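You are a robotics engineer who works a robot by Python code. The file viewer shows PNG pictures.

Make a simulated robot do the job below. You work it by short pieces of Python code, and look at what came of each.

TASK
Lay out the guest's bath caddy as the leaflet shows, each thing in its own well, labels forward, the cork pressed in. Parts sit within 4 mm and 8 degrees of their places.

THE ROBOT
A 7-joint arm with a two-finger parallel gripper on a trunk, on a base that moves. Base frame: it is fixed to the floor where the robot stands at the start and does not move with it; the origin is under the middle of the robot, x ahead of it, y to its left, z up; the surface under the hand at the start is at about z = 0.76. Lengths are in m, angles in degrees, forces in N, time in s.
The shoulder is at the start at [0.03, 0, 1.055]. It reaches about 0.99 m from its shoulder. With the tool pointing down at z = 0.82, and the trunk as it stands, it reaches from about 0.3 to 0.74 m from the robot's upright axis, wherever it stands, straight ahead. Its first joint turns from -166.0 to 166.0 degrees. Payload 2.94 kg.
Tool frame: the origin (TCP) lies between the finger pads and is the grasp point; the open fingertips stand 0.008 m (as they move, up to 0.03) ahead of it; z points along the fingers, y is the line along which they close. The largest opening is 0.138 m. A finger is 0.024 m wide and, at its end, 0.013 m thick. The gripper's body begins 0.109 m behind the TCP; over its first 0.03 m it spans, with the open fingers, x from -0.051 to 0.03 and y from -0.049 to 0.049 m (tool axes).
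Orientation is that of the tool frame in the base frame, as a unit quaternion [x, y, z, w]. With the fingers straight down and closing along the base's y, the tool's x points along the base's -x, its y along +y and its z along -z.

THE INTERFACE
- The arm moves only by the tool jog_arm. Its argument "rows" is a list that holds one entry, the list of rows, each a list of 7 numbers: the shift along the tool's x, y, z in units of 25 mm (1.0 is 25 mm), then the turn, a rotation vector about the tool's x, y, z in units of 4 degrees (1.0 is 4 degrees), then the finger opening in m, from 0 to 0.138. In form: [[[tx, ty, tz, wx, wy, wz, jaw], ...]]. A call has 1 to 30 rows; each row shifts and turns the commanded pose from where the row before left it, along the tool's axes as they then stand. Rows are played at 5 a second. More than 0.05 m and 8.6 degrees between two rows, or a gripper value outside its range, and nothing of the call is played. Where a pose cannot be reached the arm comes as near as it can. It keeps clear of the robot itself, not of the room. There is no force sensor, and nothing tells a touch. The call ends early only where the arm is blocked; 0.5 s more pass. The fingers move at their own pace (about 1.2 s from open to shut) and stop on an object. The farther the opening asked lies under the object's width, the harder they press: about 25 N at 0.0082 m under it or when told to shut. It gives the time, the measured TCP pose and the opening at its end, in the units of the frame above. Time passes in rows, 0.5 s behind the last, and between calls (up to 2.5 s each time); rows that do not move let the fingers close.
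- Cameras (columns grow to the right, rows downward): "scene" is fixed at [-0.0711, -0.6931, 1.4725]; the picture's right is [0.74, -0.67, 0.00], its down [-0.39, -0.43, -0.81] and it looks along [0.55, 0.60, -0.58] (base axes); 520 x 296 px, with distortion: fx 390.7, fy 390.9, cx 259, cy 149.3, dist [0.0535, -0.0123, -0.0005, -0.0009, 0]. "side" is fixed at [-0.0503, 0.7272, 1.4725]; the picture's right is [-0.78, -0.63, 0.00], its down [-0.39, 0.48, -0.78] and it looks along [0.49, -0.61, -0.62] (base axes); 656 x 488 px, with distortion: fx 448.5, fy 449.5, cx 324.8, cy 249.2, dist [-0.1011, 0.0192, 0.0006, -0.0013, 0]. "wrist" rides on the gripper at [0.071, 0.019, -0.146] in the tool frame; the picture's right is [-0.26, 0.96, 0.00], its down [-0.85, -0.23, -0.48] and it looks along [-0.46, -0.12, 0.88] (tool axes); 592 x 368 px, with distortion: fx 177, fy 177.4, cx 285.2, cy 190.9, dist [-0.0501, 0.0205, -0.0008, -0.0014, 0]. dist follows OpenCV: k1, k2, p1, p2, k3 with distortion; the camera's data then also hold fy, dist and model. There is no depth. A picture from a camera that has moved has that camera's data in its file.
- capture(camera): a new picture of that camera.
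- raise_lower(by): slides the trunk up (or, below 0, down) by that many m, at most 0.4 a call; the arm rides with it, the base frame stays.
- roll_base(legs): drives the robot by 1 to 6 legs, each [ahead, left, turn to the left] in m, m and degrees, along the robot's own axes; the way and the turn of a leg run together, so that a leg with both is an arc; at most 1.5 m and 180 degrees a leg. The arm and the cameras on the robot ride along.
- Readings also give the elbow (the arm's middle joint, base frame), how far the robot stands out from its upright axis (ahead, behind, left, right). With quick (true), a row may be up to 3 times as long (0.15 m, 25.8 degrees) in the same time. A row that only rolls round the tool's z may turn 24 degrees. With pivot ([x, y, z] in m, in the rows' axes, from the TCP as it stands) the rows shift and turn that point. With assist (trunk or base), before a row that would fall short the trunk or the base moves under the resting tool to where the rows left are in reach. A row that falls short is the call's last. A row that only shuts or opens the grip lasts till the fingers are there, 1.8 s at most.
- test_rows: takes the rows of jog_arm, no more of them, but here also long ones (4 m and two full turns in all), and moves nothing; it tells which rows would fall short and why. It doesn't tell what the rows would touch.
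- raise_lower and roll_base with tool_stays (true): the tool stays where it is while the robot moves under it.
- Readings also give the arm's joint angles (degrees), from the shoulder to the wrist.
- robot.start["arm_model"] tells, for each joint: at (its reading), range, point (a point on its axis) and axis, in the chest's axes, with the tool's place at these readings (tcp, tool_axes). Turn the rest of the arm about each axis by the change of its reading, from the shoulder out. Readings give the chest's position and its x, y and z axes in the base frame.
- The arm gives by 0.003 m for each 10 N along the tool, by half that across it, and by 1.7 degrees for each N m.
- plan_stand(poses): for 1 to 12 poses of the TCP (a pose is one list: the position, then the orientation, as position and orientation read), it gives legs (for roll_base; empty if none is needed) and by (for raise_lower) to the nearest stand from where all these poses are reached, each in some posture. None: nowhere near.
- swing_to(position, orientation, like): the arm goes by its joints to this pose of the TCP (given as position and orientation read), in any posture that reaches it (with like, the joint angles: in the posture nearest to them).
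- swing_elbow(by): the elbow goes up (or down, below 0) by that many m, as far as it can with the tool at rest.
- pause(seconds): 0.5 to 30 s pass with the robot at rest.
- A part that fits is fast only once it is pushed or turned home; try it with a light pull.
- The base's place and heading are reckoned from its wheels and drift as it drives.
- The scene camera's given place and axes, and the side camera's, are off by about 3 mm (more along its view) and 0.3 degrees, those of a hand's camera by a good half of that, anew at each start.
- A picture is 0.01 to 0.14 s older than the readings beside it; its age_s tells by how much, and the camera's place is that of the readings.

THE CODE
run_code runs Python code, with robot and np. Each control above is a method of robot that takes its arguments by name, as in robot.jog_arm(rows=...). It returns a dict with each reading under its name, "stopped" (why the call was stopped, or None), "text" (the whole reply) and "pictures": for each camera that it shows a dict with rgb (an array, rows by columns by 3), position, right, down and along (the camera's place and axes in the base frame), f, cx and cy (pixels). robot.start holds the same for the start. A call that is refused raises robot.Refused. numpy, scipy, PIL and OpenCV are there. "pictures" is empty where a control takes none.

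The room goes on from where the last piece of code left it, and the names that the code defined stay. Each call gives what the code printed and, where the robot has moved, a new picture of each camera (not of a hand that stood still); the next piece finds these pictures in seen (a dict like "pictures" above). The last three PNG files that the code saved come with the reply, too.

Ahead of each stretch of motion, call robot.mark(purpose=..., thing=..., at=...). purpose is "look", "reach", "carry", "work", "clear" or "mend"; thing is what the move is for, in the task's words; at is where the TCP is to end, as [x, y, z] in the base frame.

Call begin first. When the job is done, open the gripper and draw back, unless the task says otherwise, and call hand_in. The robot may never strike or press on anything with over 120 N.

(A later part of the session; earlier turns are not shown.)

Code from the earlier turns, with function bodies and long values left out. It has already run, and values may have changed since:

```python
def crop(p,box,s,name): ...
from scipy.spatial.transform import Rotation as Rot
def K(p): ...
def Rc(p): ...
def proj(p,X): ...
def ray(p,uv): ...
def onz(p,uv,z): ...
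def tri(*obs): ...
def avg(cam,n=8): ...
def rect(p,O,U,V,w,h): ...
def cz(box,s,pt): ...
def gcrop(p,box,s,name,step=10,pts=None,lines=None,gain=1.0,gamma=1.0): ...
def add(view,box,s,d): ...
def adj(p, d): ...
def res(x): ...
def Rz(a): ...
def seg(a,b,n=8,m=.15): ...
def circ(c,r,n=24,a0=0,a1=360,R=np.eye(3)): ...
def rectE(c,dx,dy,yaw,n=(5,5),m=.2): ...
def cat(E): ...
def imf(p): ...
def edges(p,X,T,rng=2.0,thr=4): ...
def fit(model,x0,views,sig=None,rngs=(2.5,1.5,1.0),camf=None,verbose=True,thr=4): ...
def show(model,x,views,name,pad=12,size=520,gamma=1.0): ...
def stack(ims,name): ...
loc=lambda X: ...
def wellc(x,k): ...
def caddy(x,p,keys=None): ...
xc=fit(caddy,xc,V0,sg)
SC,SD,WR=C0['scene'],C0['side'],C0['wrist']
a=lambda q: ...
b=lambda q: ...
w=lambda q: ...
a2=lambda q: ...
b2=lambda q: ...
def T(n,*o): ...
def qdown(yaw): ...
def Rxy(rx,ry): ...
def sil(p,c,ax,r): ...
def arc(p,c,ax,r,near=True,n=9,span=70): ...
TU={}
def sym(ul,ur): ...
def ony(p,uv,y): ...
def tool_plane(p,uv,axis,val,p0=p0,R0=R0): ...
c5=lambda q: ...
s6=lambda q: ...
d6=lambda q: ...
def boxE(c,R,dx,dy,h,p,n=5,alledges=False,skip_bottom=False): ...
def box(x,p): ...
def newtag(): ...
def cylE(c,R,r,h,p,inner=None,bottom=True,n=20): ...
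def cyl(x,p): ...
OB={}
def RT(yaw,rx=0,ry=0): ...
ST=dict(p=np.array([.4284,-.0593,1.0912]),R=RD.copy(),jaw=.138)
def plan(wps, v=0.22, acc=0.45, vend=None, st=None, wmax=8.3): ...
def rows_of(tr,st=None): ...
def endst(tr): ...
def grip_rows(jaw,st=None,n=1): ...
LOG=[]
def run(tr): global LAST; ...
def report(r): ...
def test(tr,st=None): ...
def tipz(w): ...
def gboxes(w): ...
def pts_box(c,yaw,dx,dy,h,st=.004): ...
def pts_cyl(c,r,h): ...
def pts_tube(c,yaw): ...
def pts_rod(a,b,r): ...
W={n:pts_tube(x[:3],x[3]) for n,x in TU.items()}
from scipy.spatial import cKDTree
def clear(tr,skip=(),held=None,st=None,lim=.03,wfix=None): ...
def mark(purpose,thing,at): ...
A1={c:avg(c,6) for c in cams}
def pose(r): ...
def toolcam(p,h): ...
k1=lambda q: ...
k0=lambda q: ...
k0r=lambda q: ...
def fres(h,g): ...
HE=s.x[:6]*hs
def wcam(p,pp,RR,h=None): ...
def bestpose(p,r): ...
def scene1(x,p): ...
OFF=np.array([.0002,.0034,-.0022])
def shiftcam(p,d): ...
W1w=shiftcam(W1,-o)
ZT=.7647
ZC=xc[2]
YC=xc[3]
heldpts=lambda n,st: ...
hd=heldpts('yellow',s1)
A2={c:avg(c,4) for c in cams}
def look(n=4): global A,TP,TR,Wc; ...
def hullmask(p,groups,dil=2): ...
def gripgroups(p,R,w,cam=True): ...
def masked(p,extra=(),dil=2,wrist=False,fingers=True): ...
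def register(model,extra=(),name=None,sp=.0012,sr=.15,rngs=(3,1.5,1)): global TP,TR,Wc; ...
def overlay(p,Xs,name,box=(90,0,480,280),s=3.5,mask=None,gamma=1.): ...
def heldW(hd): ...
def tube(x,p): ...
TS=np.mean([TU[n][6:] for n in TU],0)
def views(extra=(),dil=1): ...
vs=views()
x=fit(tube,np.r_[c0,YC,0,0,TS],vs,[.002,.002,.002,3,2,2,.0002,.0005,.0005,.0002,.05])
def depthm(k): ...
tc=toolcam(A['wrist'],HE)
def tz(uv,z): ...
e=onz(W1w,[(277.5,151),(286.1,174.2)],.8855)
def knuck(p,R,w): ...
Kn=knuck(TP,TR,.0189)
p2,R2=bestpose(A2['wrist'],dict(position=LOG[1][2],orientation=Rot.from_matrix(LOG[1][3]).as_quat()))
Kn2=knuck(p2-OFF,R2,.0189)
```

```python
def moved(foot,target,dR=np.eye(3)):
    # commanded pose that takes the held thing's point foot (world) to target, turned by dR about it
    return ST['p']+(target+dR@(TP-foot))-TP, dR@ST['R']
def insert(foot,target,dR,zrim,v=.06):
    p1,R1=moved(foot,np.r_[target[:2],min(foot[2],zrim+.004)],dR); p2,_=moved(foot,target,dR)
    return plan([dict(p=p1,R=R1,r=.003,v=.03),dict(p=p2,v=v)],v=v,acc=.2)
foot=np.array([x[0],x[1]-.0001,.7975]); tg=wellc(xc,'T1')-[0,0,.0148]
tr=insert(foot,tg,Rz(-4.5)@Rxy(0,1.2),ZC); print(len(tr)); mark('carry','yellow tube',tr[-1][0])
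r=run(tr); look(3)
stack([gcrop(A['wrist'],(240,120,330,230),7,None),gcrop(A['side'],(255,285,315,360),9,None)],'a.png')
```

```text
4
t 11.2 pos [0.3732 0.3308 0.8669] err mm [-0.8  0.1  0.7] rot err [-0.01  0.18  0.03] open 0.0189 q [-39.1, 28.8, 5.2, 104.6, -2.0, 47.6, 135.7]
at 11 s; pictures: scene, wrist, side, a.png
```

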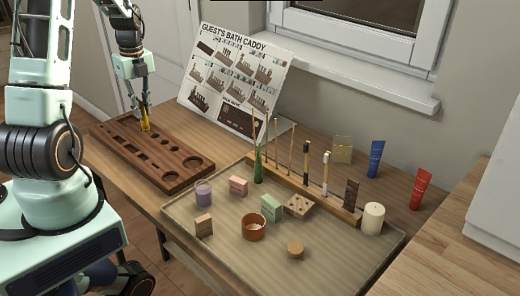

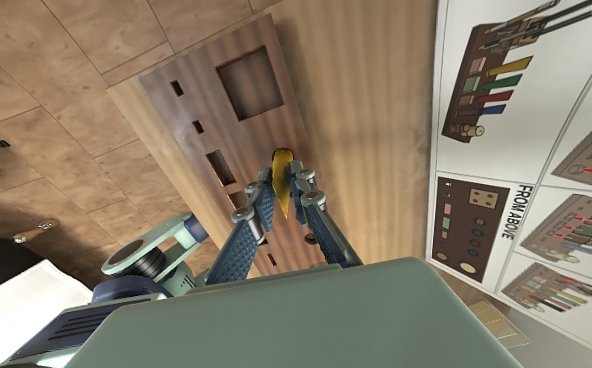

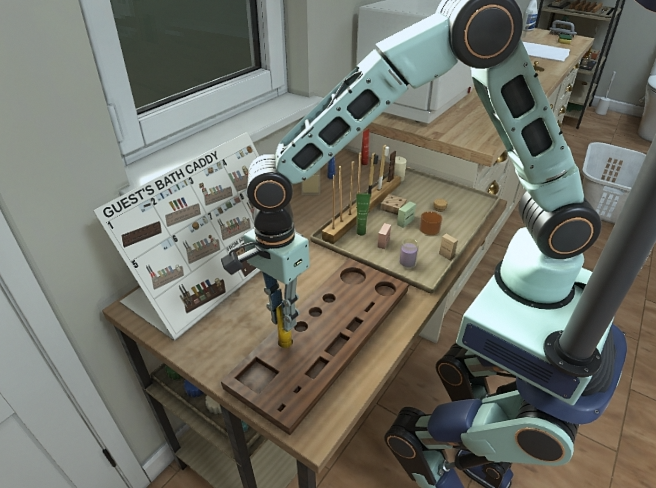

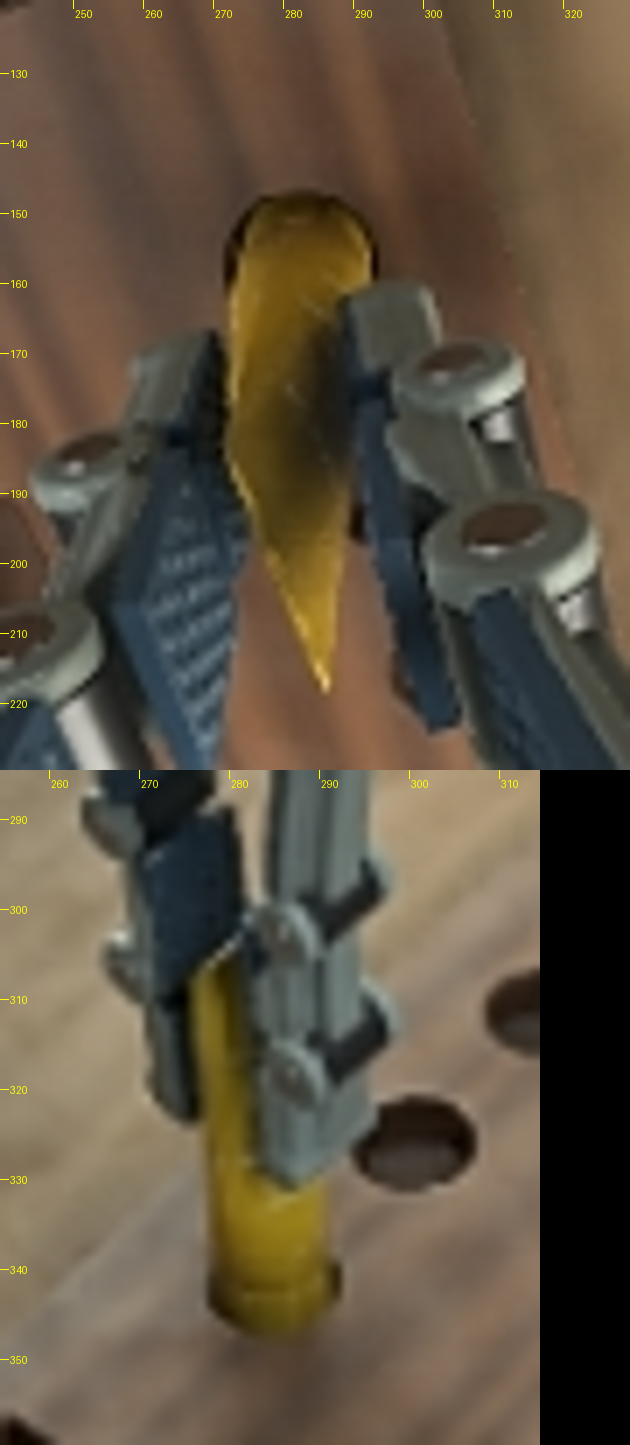

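```python
def gboxes(w):
    t=tipz(w)-.0005; B=[]
    for s in (1,-1):
        B.append(('tip',(0,s*(w/2+.0065),t-.0175),(.012,.0065,.0175)))
        B.append(('mid',(0,s*(w/2+.012),t-.0555),(.014,.012,.0295)))
        for f in (.25,.5,.75): B.append(('prox',(0,s*((w/2+.0145)*(1-f)+.031*f),(t-.076)*(1-f)-.115*f),(.014,.012,.012)))
    return B+[('body',(0,0,-.155),(.031,.052,.046)),('plug',(-.04,0,-.15),(.012,.035,.036)),('cam',(.075,.02,-.16),(.026,.022,.026)),('wrist',(0,0,-.27),(.05,.05,.07))]
W['yellow']=pts_tube(tg,YC)
def offs(p): # command minus world, drifting a little along y
    return OFF+np.array([0,-.0027*(p[1]+.42),.001*(p[1]+.42)])
g=TU['green']; gh=np.array([g[0],g[1],.935]); gh=gh+offs(gh)
rel=grip_rows(.034); s1=endst(rel); p=ST['p']
tr=plan([dict(p=[p[0],p[1],.965],r=.05,R=ST['R']),dict(p=[.44,-.06,1.0],R=RT(g[3]-90),r=.08),dict(p=gh)],st=s1)
clear(tr,st=s1); s2=endst(tr)
gp=np.array([g[0],g[1],ZT+.099]); gp=gp+offs(gp)
clear(plan([dict(p=gp,jaw=.03)],st=s2),st=s2,skip=['green']); test(rel+tr)
```

```text
clearance {'yellow': (np.float64(9.1), 'tip', 0), 'reed3': (np.float64(15.3), 'mid', 14), 'green': (np.float64(25.9), 'tip', 14)} rows 15
clearance {'reed3': (np.float64(15.3), 'mid', 0)} rows 4
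16 rows; every row is in reach
at 11 s; pictures: scene, wrist, side
```

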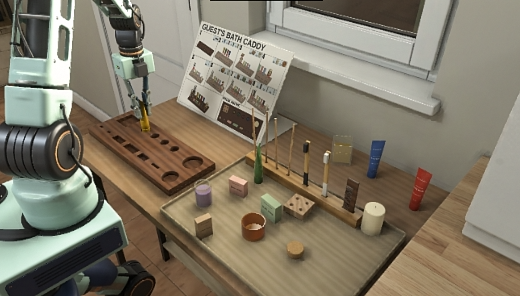

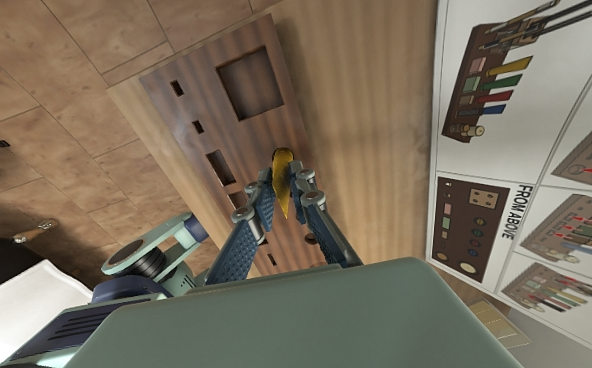

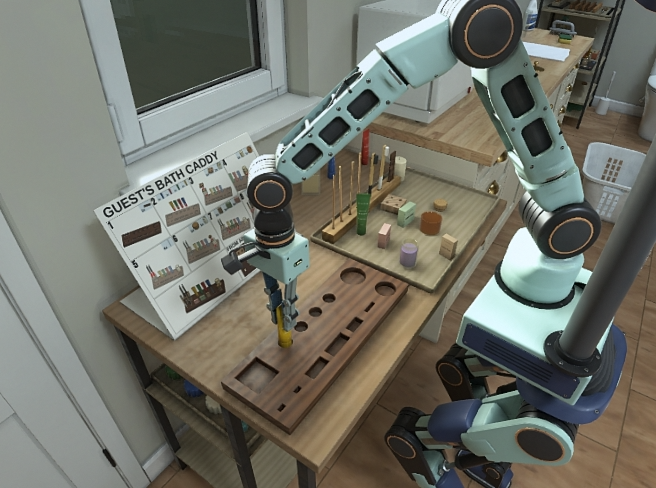

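```python
def letgo(thing,jaw,dz,v=.15):
    rel=grip_rows(jaw); s1=endst(rel); up=plan([dict(p=ST['p']+[0,0,dz])],st=s1,v=v); mark('clear',thing,up[-1][0]); return run(rel+up)
def go(tr,purpose,thing,skip=(),held=None,wfix=None,minc=.004):
    b=clr(tr,skip=skip,held=held,wfix=wfix)
    if b<minc: raise RuntimeError('clearance')
    t=robot.test_rows(rows=[rows_of(tr)[:30]])['text']
    if 'every row is in reach' not in t: raise RuntimeError(t)
    mark(purpose,thing,tr[-1][0]); r=run(tr)
    if r['stopped']: raise RuntimeError('stopped')
    return r
def clr(tr,skip=(),held=None,st=None,lim=.025,wfix=None):
    st=st or ST; full=[(st['p'],st['R'],st['jaw'])]+list(tr); best={}
    for i in range(len(full)-1):
        for f in (.34,.67,1):
            p=full[i][0]*(1-f)+full[i+1][0]*f; p=p-offs(p); R=full[i][1]@Rot.from_rotvec(f*Rot.from_matrix(full[i][1].T@full[i+1][1]).as_rotvec()).as_matrix()
            wv=wfix if wfix is not None else max(full[i][2],full[i+1][2]); B=gboxes(wv); Cn=np.array([q[1] for q in B]); Hs=np.array([q[2] for q in B])
            for n,X in W.items():
                if n in skip: continue
                Y=(X-p)@R; Y=Y[(np.abs(Y[:,0])<.15)&(np.abs(Y[:,1])<.15)&(Y[:,2]<.26)]
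                if not len(Y): continue
                d=np.linalg.norm(np.maximum(np.abs(Y[:,None]-Cn)-Hs,0),axis=2).min(0); k=d.argmin()
                if d[k]<best.get(n,(lim,))[0]: best[n]=(d[k],B[k][0],i)
                if held is not None and n+'/held' not in skip:
                    dh=held.query(Y,distance_upper_bound=lim)[0].min()
                    if dh<best.get(n+'/held',(lim,))[0]: best[n+'/held']=(dh,'',i)
    print('clear:',', '.join('%s %.0f %s@%d'%(n,q[0]*1e3,q[1],q[2]) for n,q in best.items()),'| rows',len(tr))
    return min([q[0] for q in best.values()]+[lim])
letgo('yellow tube',.034,.068)
p=ST['p']
go(plan([dict(p=[.385,.26,.975],r=.05),dict(p=[.44,-.06,.99],R=RT(g[3]-90),r=.08),dict(p=gh)]),'reach','green tube')
look()
newtag()
def topE(x): return rectE(np.array(x[:3])+[0,0,x[8]],x[6],x[7],x[3],n=(4,6))
def tray(p): return sum([topE(OB[n]) for n in ('pink','mint','tan','lid') if n in ONTRAY],[])+[circ([*OB[n][:2],OB[n][2]+OB[n][6]],OB[n][5],20) for n in ('cup','candle') if n in ONTRAY]
ONTRAY={'pink','mint','tan','lid','cup','candle'}
register(lambda p:tray(p)+caddy(xc,p),[W['green']],'a.png')
vs=views(); x=fit(tube,np.r_[TU['green'][:6],TS],[SC,SD,WR,vs[2]],[.002,.002,.001,4,.01,.01,.0002,.001,.0005,.0003,.1]); print(x.round(4))
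xy=fit(tube,np.r_[tg,YC,0,0,TS],vs[:2],[.002,.002,.002,4,1,1,.0002,.0002,.0005,.0003,.1]); print('yellow',((xy[:3]-tg)*1e3).round(1),xy[3:6].round(1))
stack([show(tube,x,[vs[2]],None,size=600),show(tube,xy,vs[:2],None,size=300,pad=4)],'b.png')
```

```text
t 12.9 pos [0.3752 0.3307 0.935 ] err mm [ 1.2 -0.   0.8] rot err [-0.01  0.18 -0.05] open 0.0343 q [-39.1, 23.0, 5.2, 100.7, -1.2, 57.2, 135.1]
clear: yellow 23 tip@0, reed3 15 mid@12 | rows 13
t 16.0 pos [ 0.4817 -0.0802  0.9328] err mm [-0.3 -0.7 -0.3] rot err [-0.18  0.19 -0.17] open 0.0343 q [-6.3, 20.8, -19.5, 105.9, 8.1, 54.7, 129.7]
 view 0 n 272 / 394 med|d| 0.16;
 register shift mm [ 0.6  0.6 -0.9] deg [ 0.09  0.1  -0.  ] | cmd - world [ 0.   3.5 -0.6] rot [ 0.13 -0.29  0.15]
 view 0 n 49 / 49 med|d| 0.24; view 1 n 48 / 49 med|d| 0.28; view 2 n 49 / 49 med|d| 0.13; view 3 n 43 / 49 med|d| 0.39;
[  0.482   -0.0821   0.7651 -54.8323  -0.0004  -0.0001   0.012    0.1192   0.0177   0.0117   1.6504]
 view 0 n 46 / 49 med|d| 0.17; view 1 n 44 / 49 med|d| 0.12;
yellow [-0.1  0.9  0.4] [2.8 0.1 0.2]
at 16 s; pictures: scene, wrist, side, a.png, b.png
```

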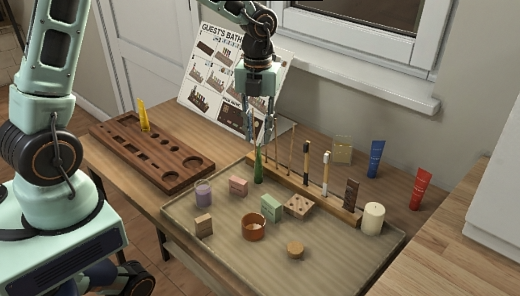

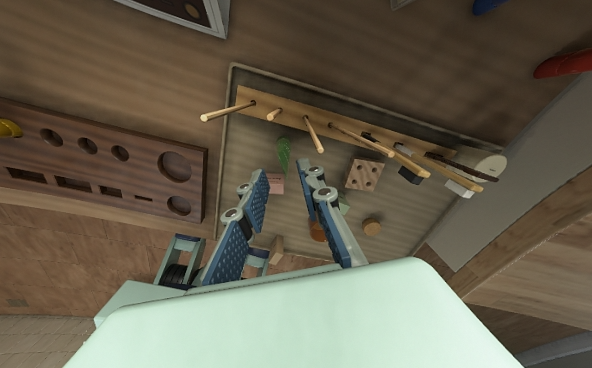

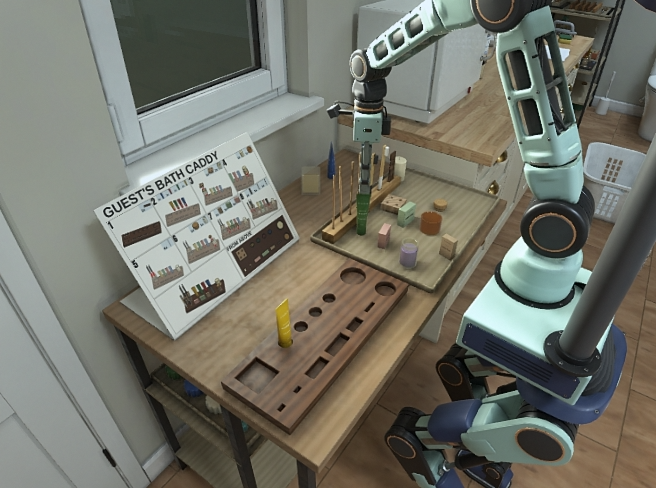

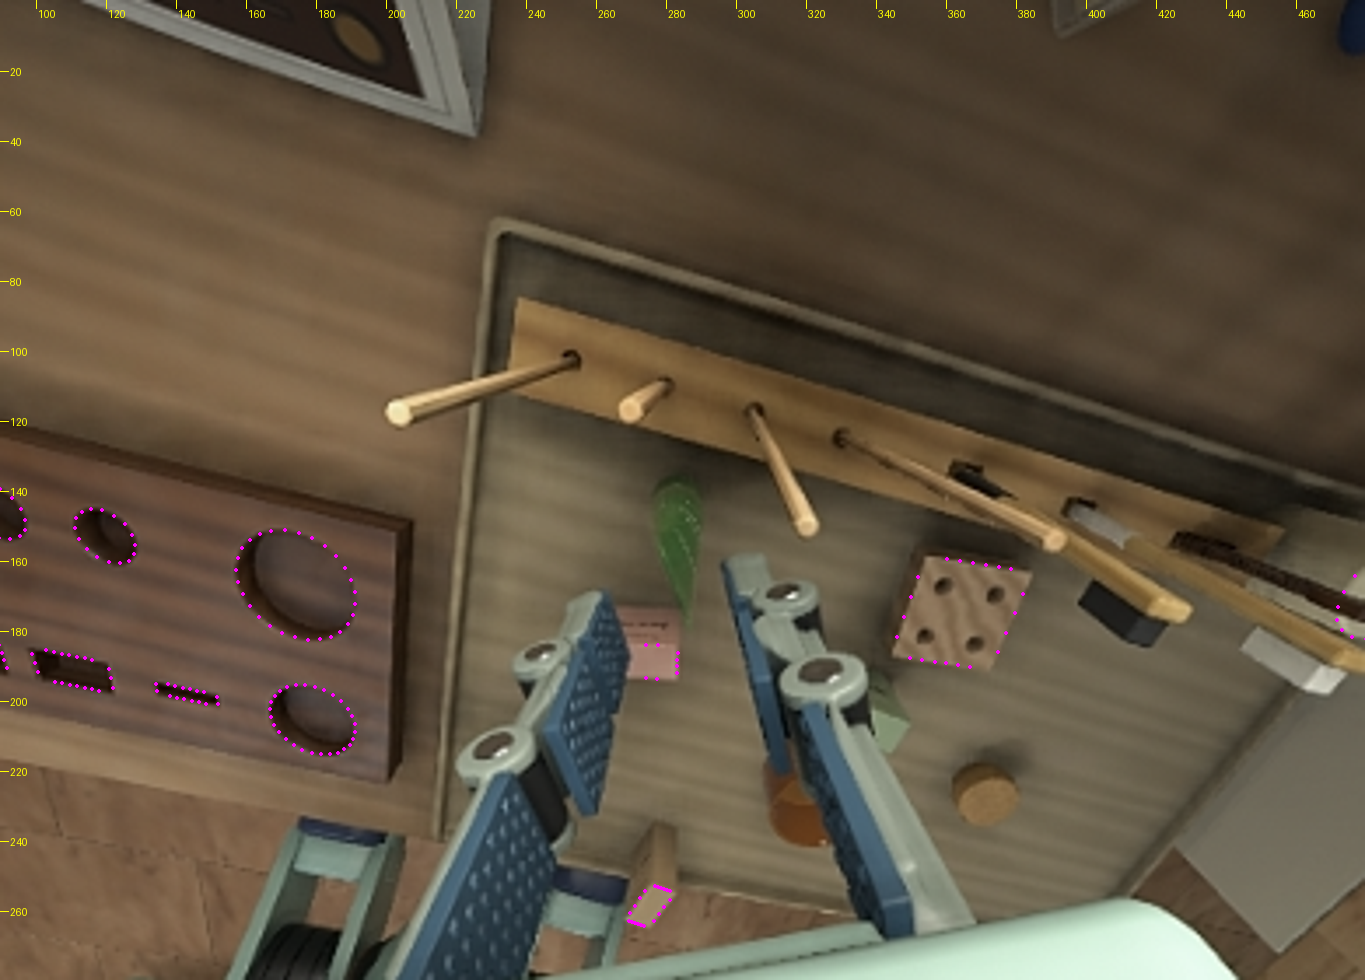

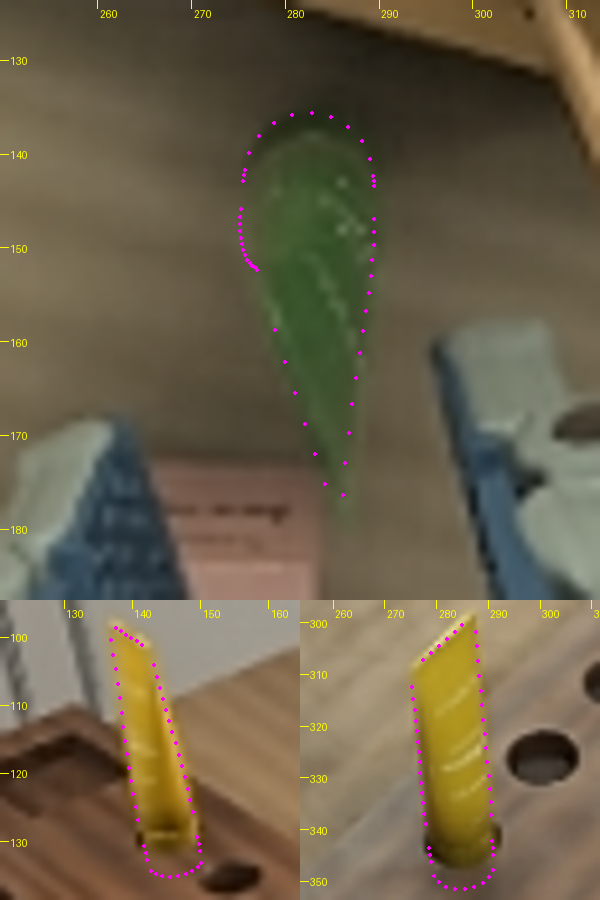

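```python
VW={'green_hover':dict(Wc)}
TU['green']=x; W['green']=pts_tube(x[:3],x[3])
def cmd(pw): return np.asarray(pw,float)+(ST['p']-TP)
def grasp(n,thing,pw,R,jaw0,jaw1,rng,zmid=None,v=.12,minc=.003):
    global hd,GP,GR
    gp=cmd(pw); wp=[dict(p=gp,R=R,jaw=jaw0)]
    if zmid is not None: wp=[dict(p=[gp[0],gp[1],zmid],r=.012,R=R)]+wp
    tr=plan(wp,v=v)
    if clr(tr,skip=[n])<minc: raise RuntimeError('clearance')
    mark('reach',thing,gp); r=run(tr+grip_rows(jaw1,endst(tr)))
    GP,GR=np.array(pw,float),R; hd=cKDTree((W[n]-GP)@R)
    if r['stopped'] or not rng[0]<r['opening']<rng[1]: raise RuntimeError('grip')
grasp('green','green tube',[x[0],x[1],ZT+.099],RT(-55.5-90),.03,.008,(.014,.024),zmid=.915)
p=ST['p']; t=wellc(xc,'T2'); hov=t+offs(t)+[0,0,.012+.099]
go(plan([dict(p=p+[-.004,0,.075],r=.05,R=ST['R']),dict(p=[.42,.05,.965],r=.1),dict(p=[hov[0]+.002,hov[1]-.012,.96],R=RT(YC-90),r=.06),dict(p=hov)]),'carry','green tube',skip=['green'],held=hd,wfix=.019)
def tube_over(k,others=()):
    global x
    look(); register(lambda p:caddy(xc,p),[heldW(hd)]+[W[n] for n in others])
    vs=views([W[n] for n in others]); c0=TP+TR@[0,0,.097]
    x=fit(tube,np.r_[c0,YC,0,0,TS],vs,[.002,.002,.002,3,2,2,.0002,.0005,.0005,.0002,.05]); print('foot - well mm',((x[:3]-wellc(xc,k))*1e3).round(1),'yaw, tilts',x[3:6].round(1),'foot in tool',(TR.T@(x[:3]-TP)).round(4))
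    stack([show(tube,x,vs,None,size=400,pad=6),gcrop(A['wrist'],(255,140,315,225),8,None,step=5)],'a.png')
tube_over('T2',['yellow'])
```

```text
clear: reed3 14 prox@2 | rows 5
t 18.1 pos [ 0.4811 -0.0782  0.8639] err mm [-0.9  0.3  0.8] rot err [-0.11 -0.03 -0.17] open 0.0182 q [-4.6, 27.3, -17.8, 109.5, 11.5, 44.9, 126.1]
clear: reed3 14 prox@0, rack/held 24 @0, yellow/held 16 @13, yellow 20 mid@13, caddy/held 12 @13 | rows 14
t 21.4 pos [0.3752 0.2815 0.8952] err mm [-0.5 -0.4  0.9] rot err [ 0.08  0.08 -0.26] open 0.0182 q [-36.7, 21.6, 2.9, 110.7, -1.4, 47.7, 126.6]
 view 0 n 137 / 274 med|d| 0.22;
 register shift mm [ 0.3  2.1 -1.6] deg [-0.2   0.   -0.02] | cmd - world [-0.4  1.3 -1.2] rot [ 0.14 -0.06  0.22]
 view 0 n 15 / 49 med|d| 0.34; view 1 n 26 / 49 med|d| 0.15; view 2 n 31 / 49 med|d| 0.18;
foot - well mm [ 0.9  0.8 11.6] yaw, tilts [ 4.5 -0.2 -0.7] foot in tool [0.0008 0.0005 0.0991]
at 21 s; pictures: scene, wrist, side, a.png
```

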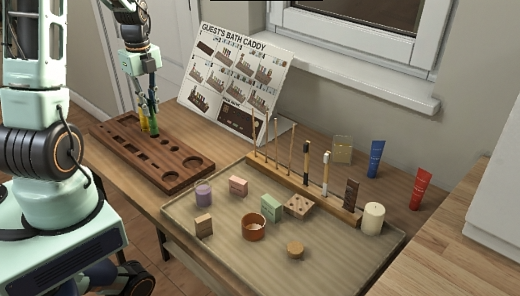

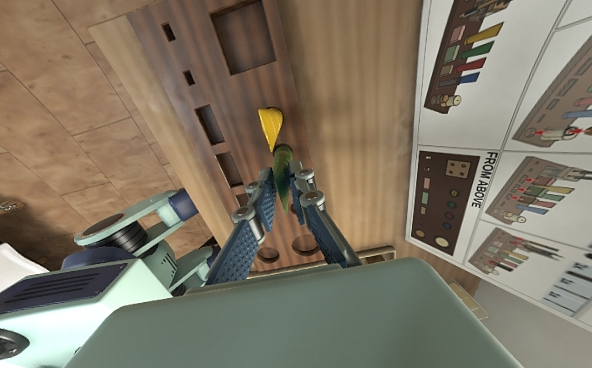

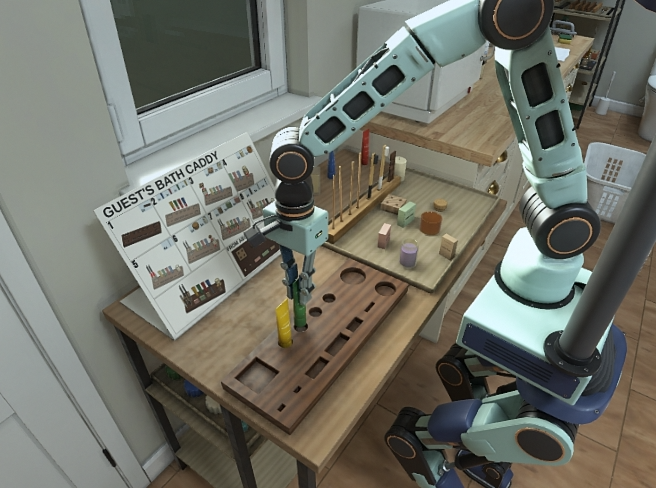

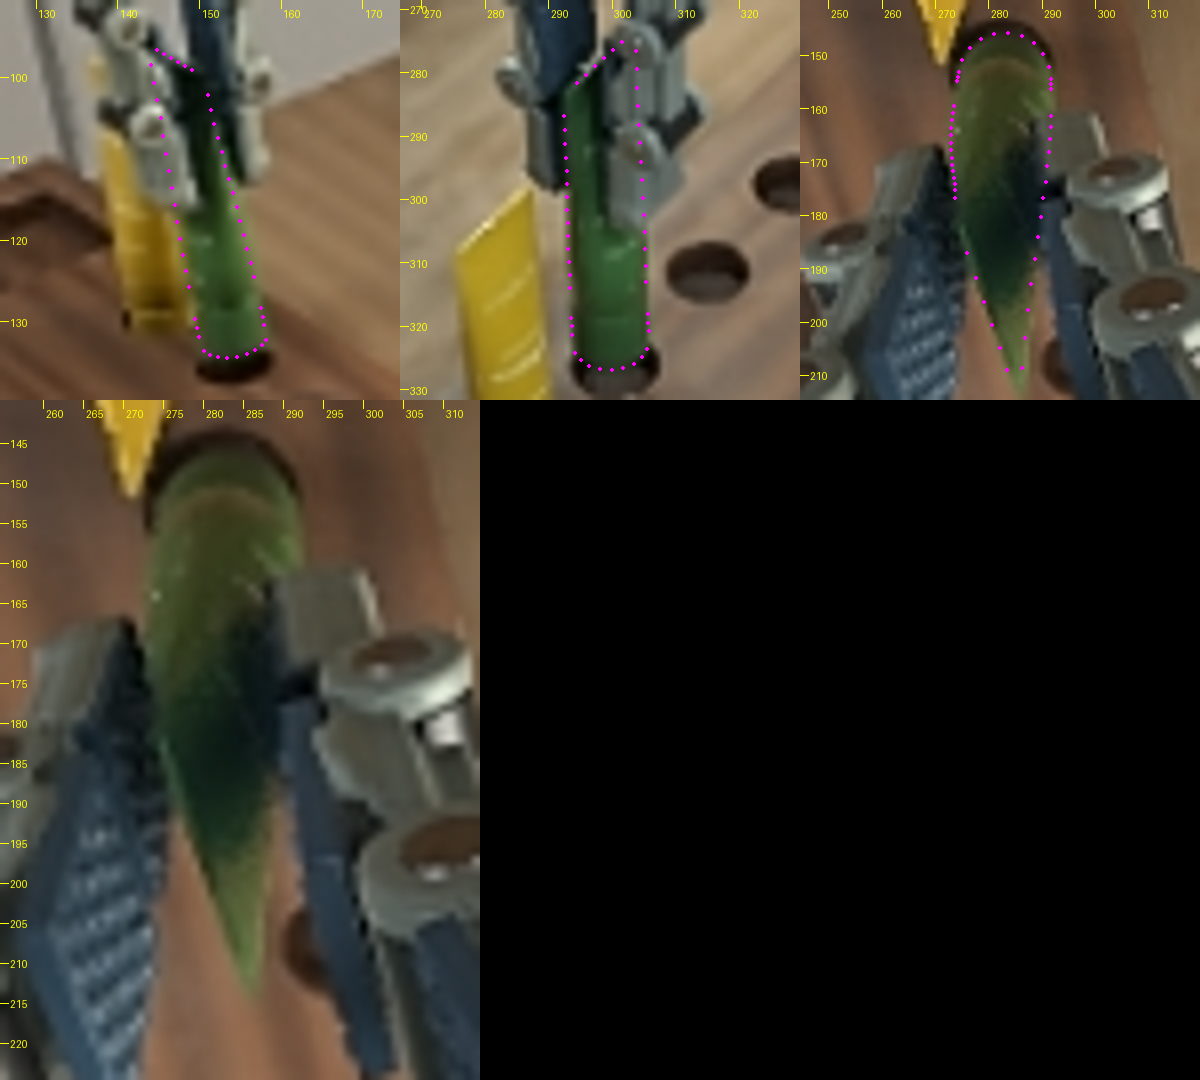

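```python
def put(n,thing,foot,tg,dR,zrim,jaw,dz,tol=.003,v=.06):
    tr=insert(foot,tg,dR,zrim,v); mark('carry',thing,tr[-1][0]); r=run(tr)
    e=r['position'][2]-ST['p'][2]
    if r['stopped'] or e>tol: raise RuntimeError('not down: %.4f'%e)
    if jaw is not None: letgo(thing,jaw,dz)
tg=wellc(xc,'T2')-[0,0,.0148]
put('green','green tube',x[:3],tg,Rz(YC-x[3])@Rxy(-x[4]*.5,-x[5]*.5),ZC,.034,.068)
W['green']=pts_tube(tg,YC)
look(3); vs=views()
def check_tube(k):
    tg=wellc(xc,k)-[0,0,.0148]; xy=fit(tube,np.r_[tg,YC,0,0,TS],vs[:2],[.002,.002,.002,4,1,1,.0002,.0002,.0005,.0003,.1],verbose=False); print(k,((xy[:3]-tg)*1e3).round(1),xy[3:6].round(1))
check_tube('T2')
```

```text
t 22.3 pos [0.3769 0.2825 0.8702] err mm [1.4 1.5 2.2] rot err [ 0.06 -0.03 -0.37] open 0.0182 q [-36.8, 24.2, 2.6, 111.5, -1.3, 44.4, 126.9]
t 24.0 pos [0.3764 0.2814 0.937 ] err mm [0.9 0.4 1. ] rot err [ 0.06 -0.19 -0.37] open 0.034 q [-36.9, 17.8, 2.6, 108.3, -0.8, 53.9, 126.5]
T2 [1.2 0.1 1.3] [ 3.  -0.4 -0.3]
at 24 s; pictures: scene, wrist, side
```

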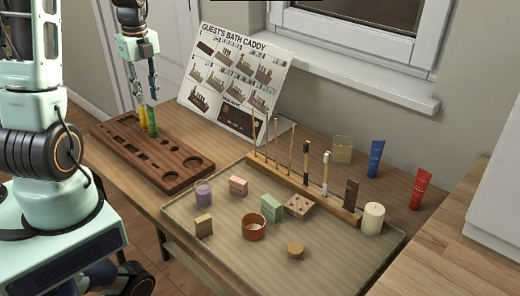

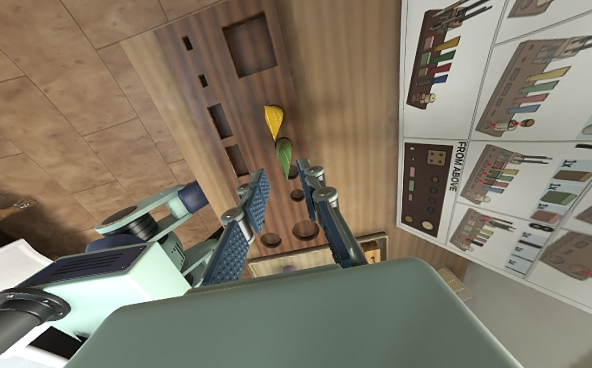

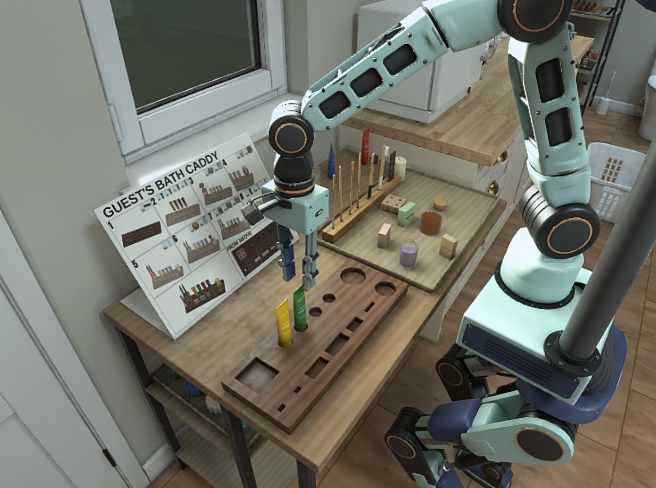

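```python
y=TU['red']; mark('reach','red tube',[y[0],y[1],ZT+.093])
b0=LAST
r=robot.raise_lower(by=.1); print(r['text'])
r2=robot.roll_base(legs=[[.06,-.15,0]]); print(r2['text'])
```

```text
clock: 25.8
position: [0.3756, 0.2817, 1.0356]
orientation: [0.688, 0.726, -0.001, -0.003]
opening: 0.034
joint angles: [-35.4, 17.8, 4.2, 108.1, -1.4, 54.3, 127.0]
elbow: [0.1467, 0.0832, 1.4862]
trunk travel left (down, up): [-0.375, 0.079]
robot x, y, heading: [0.0021, -0.0041, -0.0]
stands out: [0.429, 0.283, 0.378, 0.283]
chest position: [-0.0003, 0.0002, 1.1533]
chest axes: [[1.0, 0.0, 0.0001], [0.0, 1.0, 0.0], [-0.0001, 0.0, 1.0]]
clock: 27.8
position: [0.4345, 0.1332, 1.0364]
orientation: [0.686, 0.728, -0.001, -0.002]
opening: 0.034
joint angles: [-35.4, 17.7, 4.2, 108.1, -1.4, 54.4, 127.0]
elbow: [0.2038, -0.0656, 1.4866]
trunk travel left (down, up): [-0.373, 0.081]
robot x, y, heading: [0.0605, -0.1501, 0.3]
stands out: [0.429, 0.283, 0.379, 0.283]
chest position: [0.0598, -0.1496, 1.1519]
chest axes: [[1.0, 0.0028, 0.0002], [-0.0028, 1.0, -0.0002], [-0.0002, 0.0002, 1.0]]
at 28 s; pictures: scene, wrist, side
```

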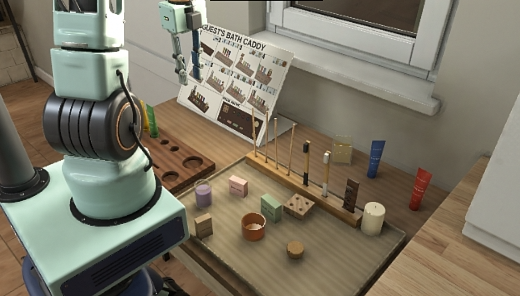

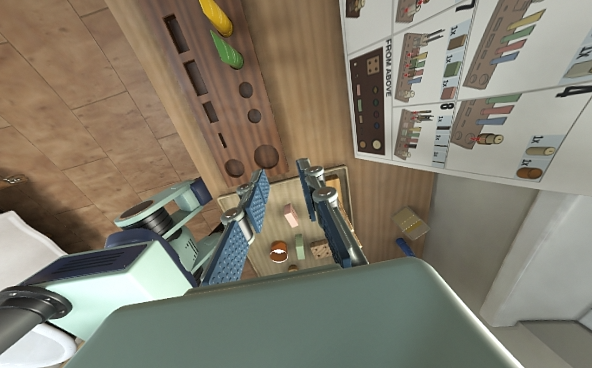

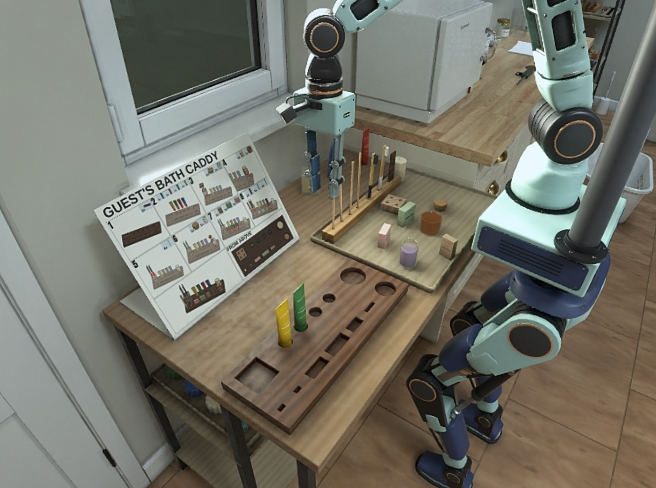

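```python
LAST=r2; look(3)
pm,Rm=bestpose(A['wrist'],LAST); yw=np.degrees(np.arctan2(Rm[1,1]*0-Rm[0,1],Rm[1,1])); print(yw)
ST.update(p=pm.copy(),R=RT(YC-90)*1.0,jaw=.034); 
ST['R']=Rz(.16)@LOG[-1][1]; print('rot diff',np.degrees(Rot.from_matrix(Rm@ST['R'].T).as_rotvec()).round(2))
register(lambda p:tray(p)+caddy(xc,p),[W['green'],W['yellow']],None,sp=.004,sr=.4,rngs=(5,3,1.5,1))
print('old offs',offs(TP)*1e3)
```

```text
-86.6303622910287
rot diff [-0.03 -0.09 -0.24]
 view 0 n 241 / 394 med|d| 0.18;
 register shift mm [1.  1.  0.8] deg [ 0.05 -0.03  0.05] | cmd - world [-0.8  2.4 -3. ] rot [-0.02  0.12  0.19]
old offs [ 0.2         1.91236426 -1.6490238 ]
at 28 s; pictures: none, as the robot has not moved
```

```python
ST['R']=Rz(-.15)@ST['R']
OFF=np.array([-.0005,.0038,-.003]); ZB=.7587
y=TU['red']; h=np.array([y[0],y[1],.928]); h=h+offs(h)
go(plan([dict(p=[.55,-.17,1.04],r=.15),dict(p=[h[0]-.008,h[1]+.008,1.0],R=RT(y[3]-90),r=.07),dict(p=h)],v=.24),'reach','red tube')
look()
def far(p): return tray(p)+sum([tube(TU[n],p) for n in FAR],[])
FAR=['blue','red']
register(far,[],'a.png',sp=.003,sr=.25)
vs=views(); x=fit(tube,np.r_[TU['red'][:6],TS],[SC,SD,W1w,vs[2]],[.002,.002,.001,4,.01,.01,.0002,.001,.0005,.0003,.1]); print(x.round(4))
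stack([show(tube,x,[vs[2]],None,size=600,gamma=.7)],'b.png')
```

```text
clear:  | rows 17
t 31.7 pos [ 0.7109 -0.4181  0.9255] err mm [ 1.7 -0.7  0.5] rot err [-0.08 -0.24  0.1 ] open 0.034 q [19.5, 62.5, -10.0, 48.7, 9.5, 69.2, 61.4]
 view 0 n 119 / 218 med|d| 0.33;
 register shift mm [-1.2  0.2 -1.8] deg [-0.16 -0.01  0.18] | cmd - world [-1.5  3.4 -1.4] rot [ 0.25  0.21 -0.3 ]
 view 0 n 48 / 49 med|d| 0.16; view 1 n 47 / 49 med|d| 0.16; view 2 n 48 / 49 med|d| 0.24; view 3 n 48 / 49 med|d| 0.38;
[ 0.7094 -0.4211  0.7592 -2.0362  0.0005  0.0001  0.0122  0.1214  0.0177  0.0117  1.8193]
at 32 s; pictures: scene, wrist, side, a.png, b.png
```

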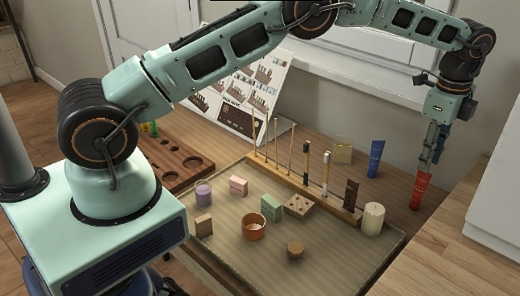

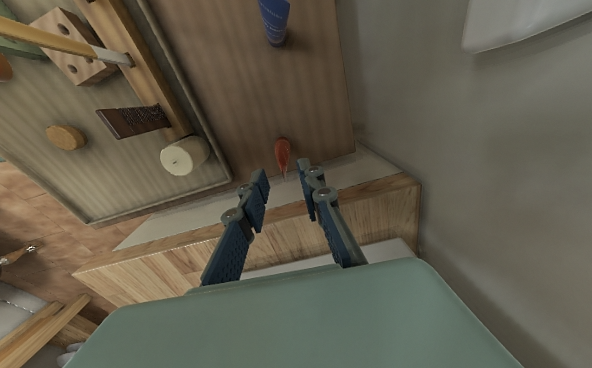

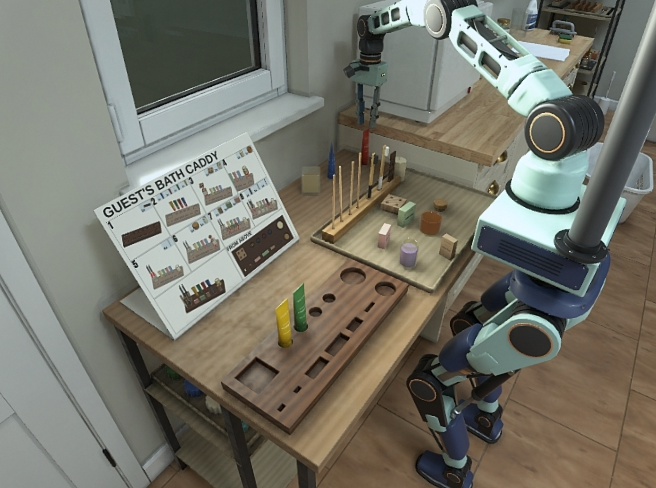

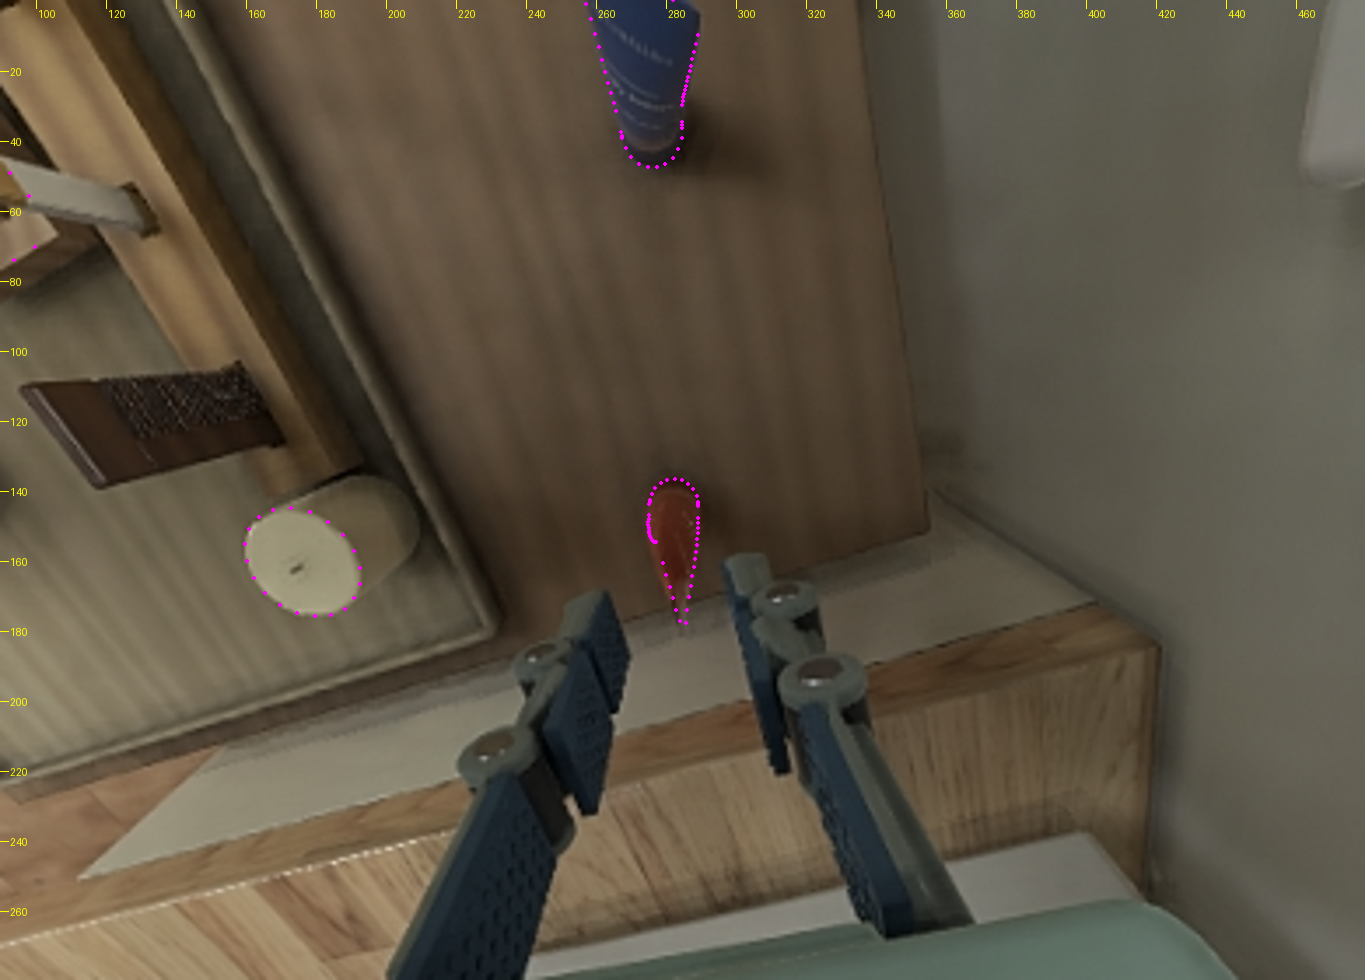

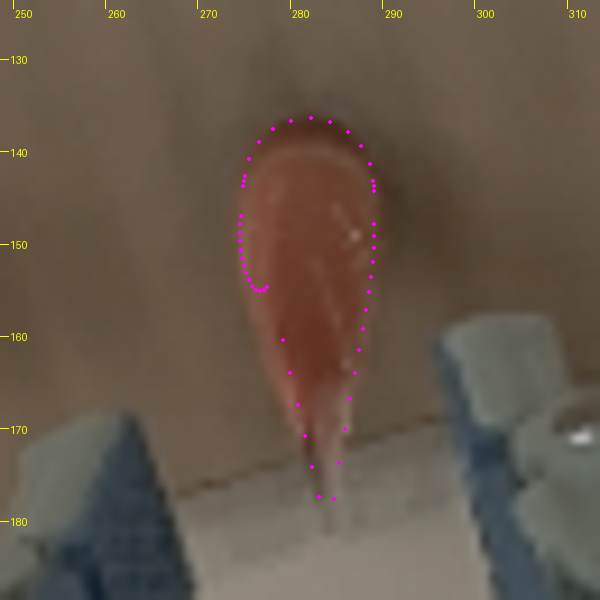

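```python
VW['red_hover']=dict(Wc); TU['red']=x; W['red']=pts_tube(x[:3],x[3])
grasp('red','red tube',[x[0],x[1],ZB+.099],RT(-1.5-90),.03,.008,(.014,.024),zmid=.908)
p=ST['p']; t=wellc(xc,'T3'); hov=t+offs(t)+[0,0,.012+.099]
go(plan([dict(p=p+[-.004,.004,.06],r=.04,R=ST['R']),dict(p=[.64,-.30,1.085],r=.12),dict(p=[.47,.04,1.085],r=.12),dict(p=[hov[0]+.002,hov[1]-.012,.97],R=RT(YC-90),r=.06),dict(p=hov)],v=.24),'carry','red tube',skip=['red'],held=hd,wfix=.019)
tube_over('T3',['yellow','green'])
```

```text
clear:  | rows 4
t 33.3 pos [ 0.7085 -0.4196  0.8578] err mm [ 0.6 -1.9  1.5] rot err [-0.16 -0.16 -0.12] open 0.0181 q [19.5, 67.9, -10.1, 49.5, 10.5, 63.1, 63.7]
clear: green/held 16 @21, green 21 mid@21, caddy/held 13 @21 | rows 22
t 38.2 pos [0.3788 0.2317 0.8928] err mm [ 0.4 -0.6 -0.7] rot err [-0.16 -0.17 -0.26] open 0.0181 q [-48.8, 36.1, 5.1, 106.8, -5.3, 37.4, 143.6]
 view 0 n 103 / 274 med|d| 0.22;
 register shift mm [-0.8  2.5  0.3] deg [ 0.05 -0.08  0.03] | cmd - world [-0.3  2.6 -2.1] rot [0.17 0.19 0.21]
 view 0 n 16 / 49 med|d| 0.14; view 1 n 24 / 49 med|d| 0.05; view 2 n 33 / 49 med|d| 0.17;
foot - well mm [-0.1  0.7 10.6] yaw, tilts [ 3.  -1.6 -0.6] foot in tool [ 0.0016 -0.0001  0.1002]
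at 38 s; pictures: scene, wrist, side, a.png
```

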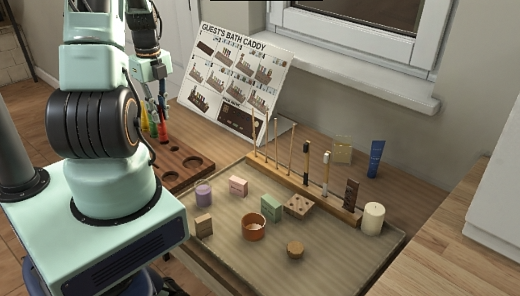

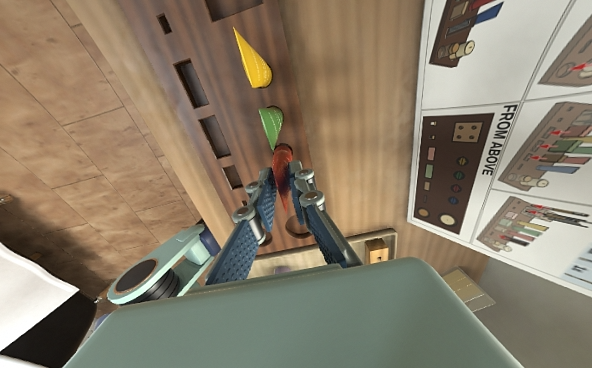

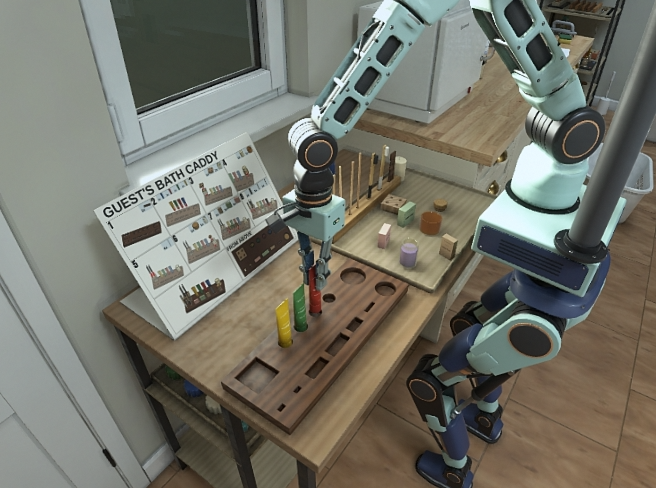

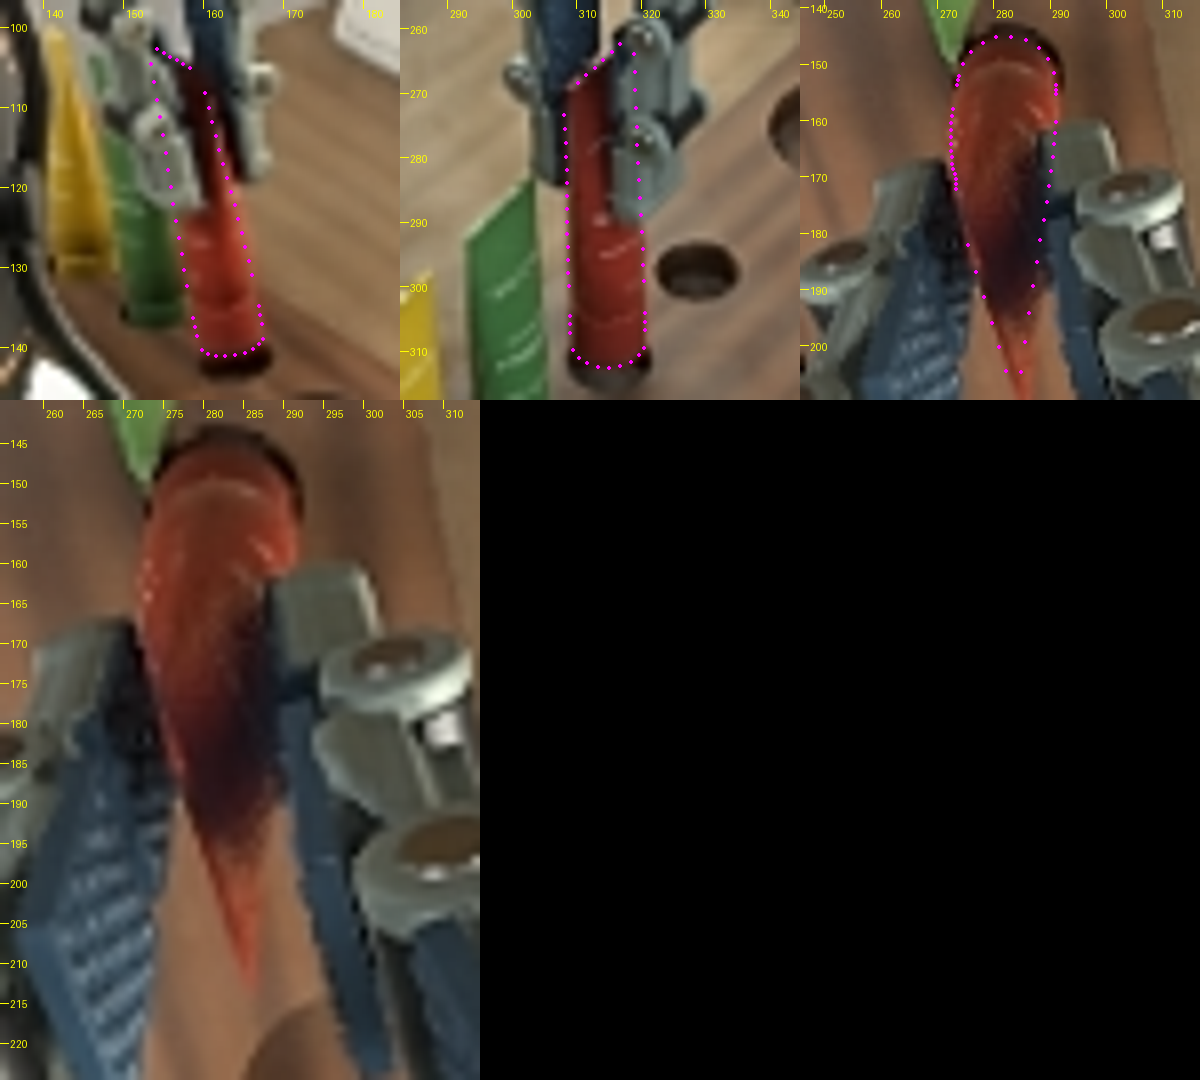

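```python
tg=wellc(xc,'T3')-[0,0,.0145]
put('red','red tube',x[:3],tg,Rz(YC-x[3])@Rxy(-x[4]*.3,-x[5]*.3),ZC,.034,.068)
W['red']=pts_tube(tg,YC); FAR=['blue']
OFF=np.array([-.001,.0037,-.002])
y=TU['blue']; h=np.array([y[0],y[1],.928]); h=h+offs(h)
go(plan([dict(p=[.42,.14,1.02],r=.08),dict(p=[h[0]-.025,h[1]+.02,1.03],R=RT(y[3]-90),r=.09),dict(p=h)],v=.24),'reach','blue tube')
look(); vs=views(); check_tube('T3')
register(far,[],None,sp=.002,sr=.25)
vs=views(); x=fit(tube,np.r_[TU['blue'][:6],TS],[SC,SD,WR,vs[2]],[.002,.002,.001,4,.01,.01,.0002,.001,.0005,.0003,.1]); print(x.round(4))
stack([show(tube,x,[vs[2]],None,size=450,gamma=.7)],'b.png')
```

```text
t 39.3 pos [0.3802 0.2291 0.8712] err mm [ 1.3 -1.6  2.8] rot err [ 0.   -0.18 -0.19] open 0.0181 q [-48.3, 38.6, 5.2, 107.5, -5.3, 33.7, 142.2]
t 41.1 pos [0.3794 0.23   0.9378] err mm [ 0.5 -0.7  1.4] rot err [ 0.   -0.18 -0.19] open 0.0344 q [-46.5, 30.9, 7.3, 106.9, -5.2, 42.1, 142.1]
clear: red 25 tip@0 | rows 17
t 45.0 pos [ 0.738  -0.2741  0.9288] err mm [ 1.6 -1.8  2.7] rot err [ 0.02 -0.26  0.1 ] open 0.0344 q [13.2, 58.2, 4.5, 56.3, -4.0, 65.3, 33.7]
T3 [-2.   2.2  1.1] [4.6 0.5 1. ]
 view 0 n 72 / 169 med|d| 0.23;
 register shift mm [-0.7 -0.5 -1.4] deg [ 0.19  0.07 -0.16] | cmd - world [-1.3  6.2 -2.5] rot [-0.2   0.17  0.01]
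 view 0 n 49 / 49 med|d| 0.08; view 1 n 46 / 49 med|d| 0.11; view 2 n 49 / 49 med|d| 0.16; view 3 n 46 / 49 med|d| 0.36;
[ 0.7375 -0.2755  0.7587 47.7061  0.0003  0.0004  0.012   0.1207  0.0178  0.0117  1.6266]
at 45 s; pictures: scene, wrist, side, b.png
```

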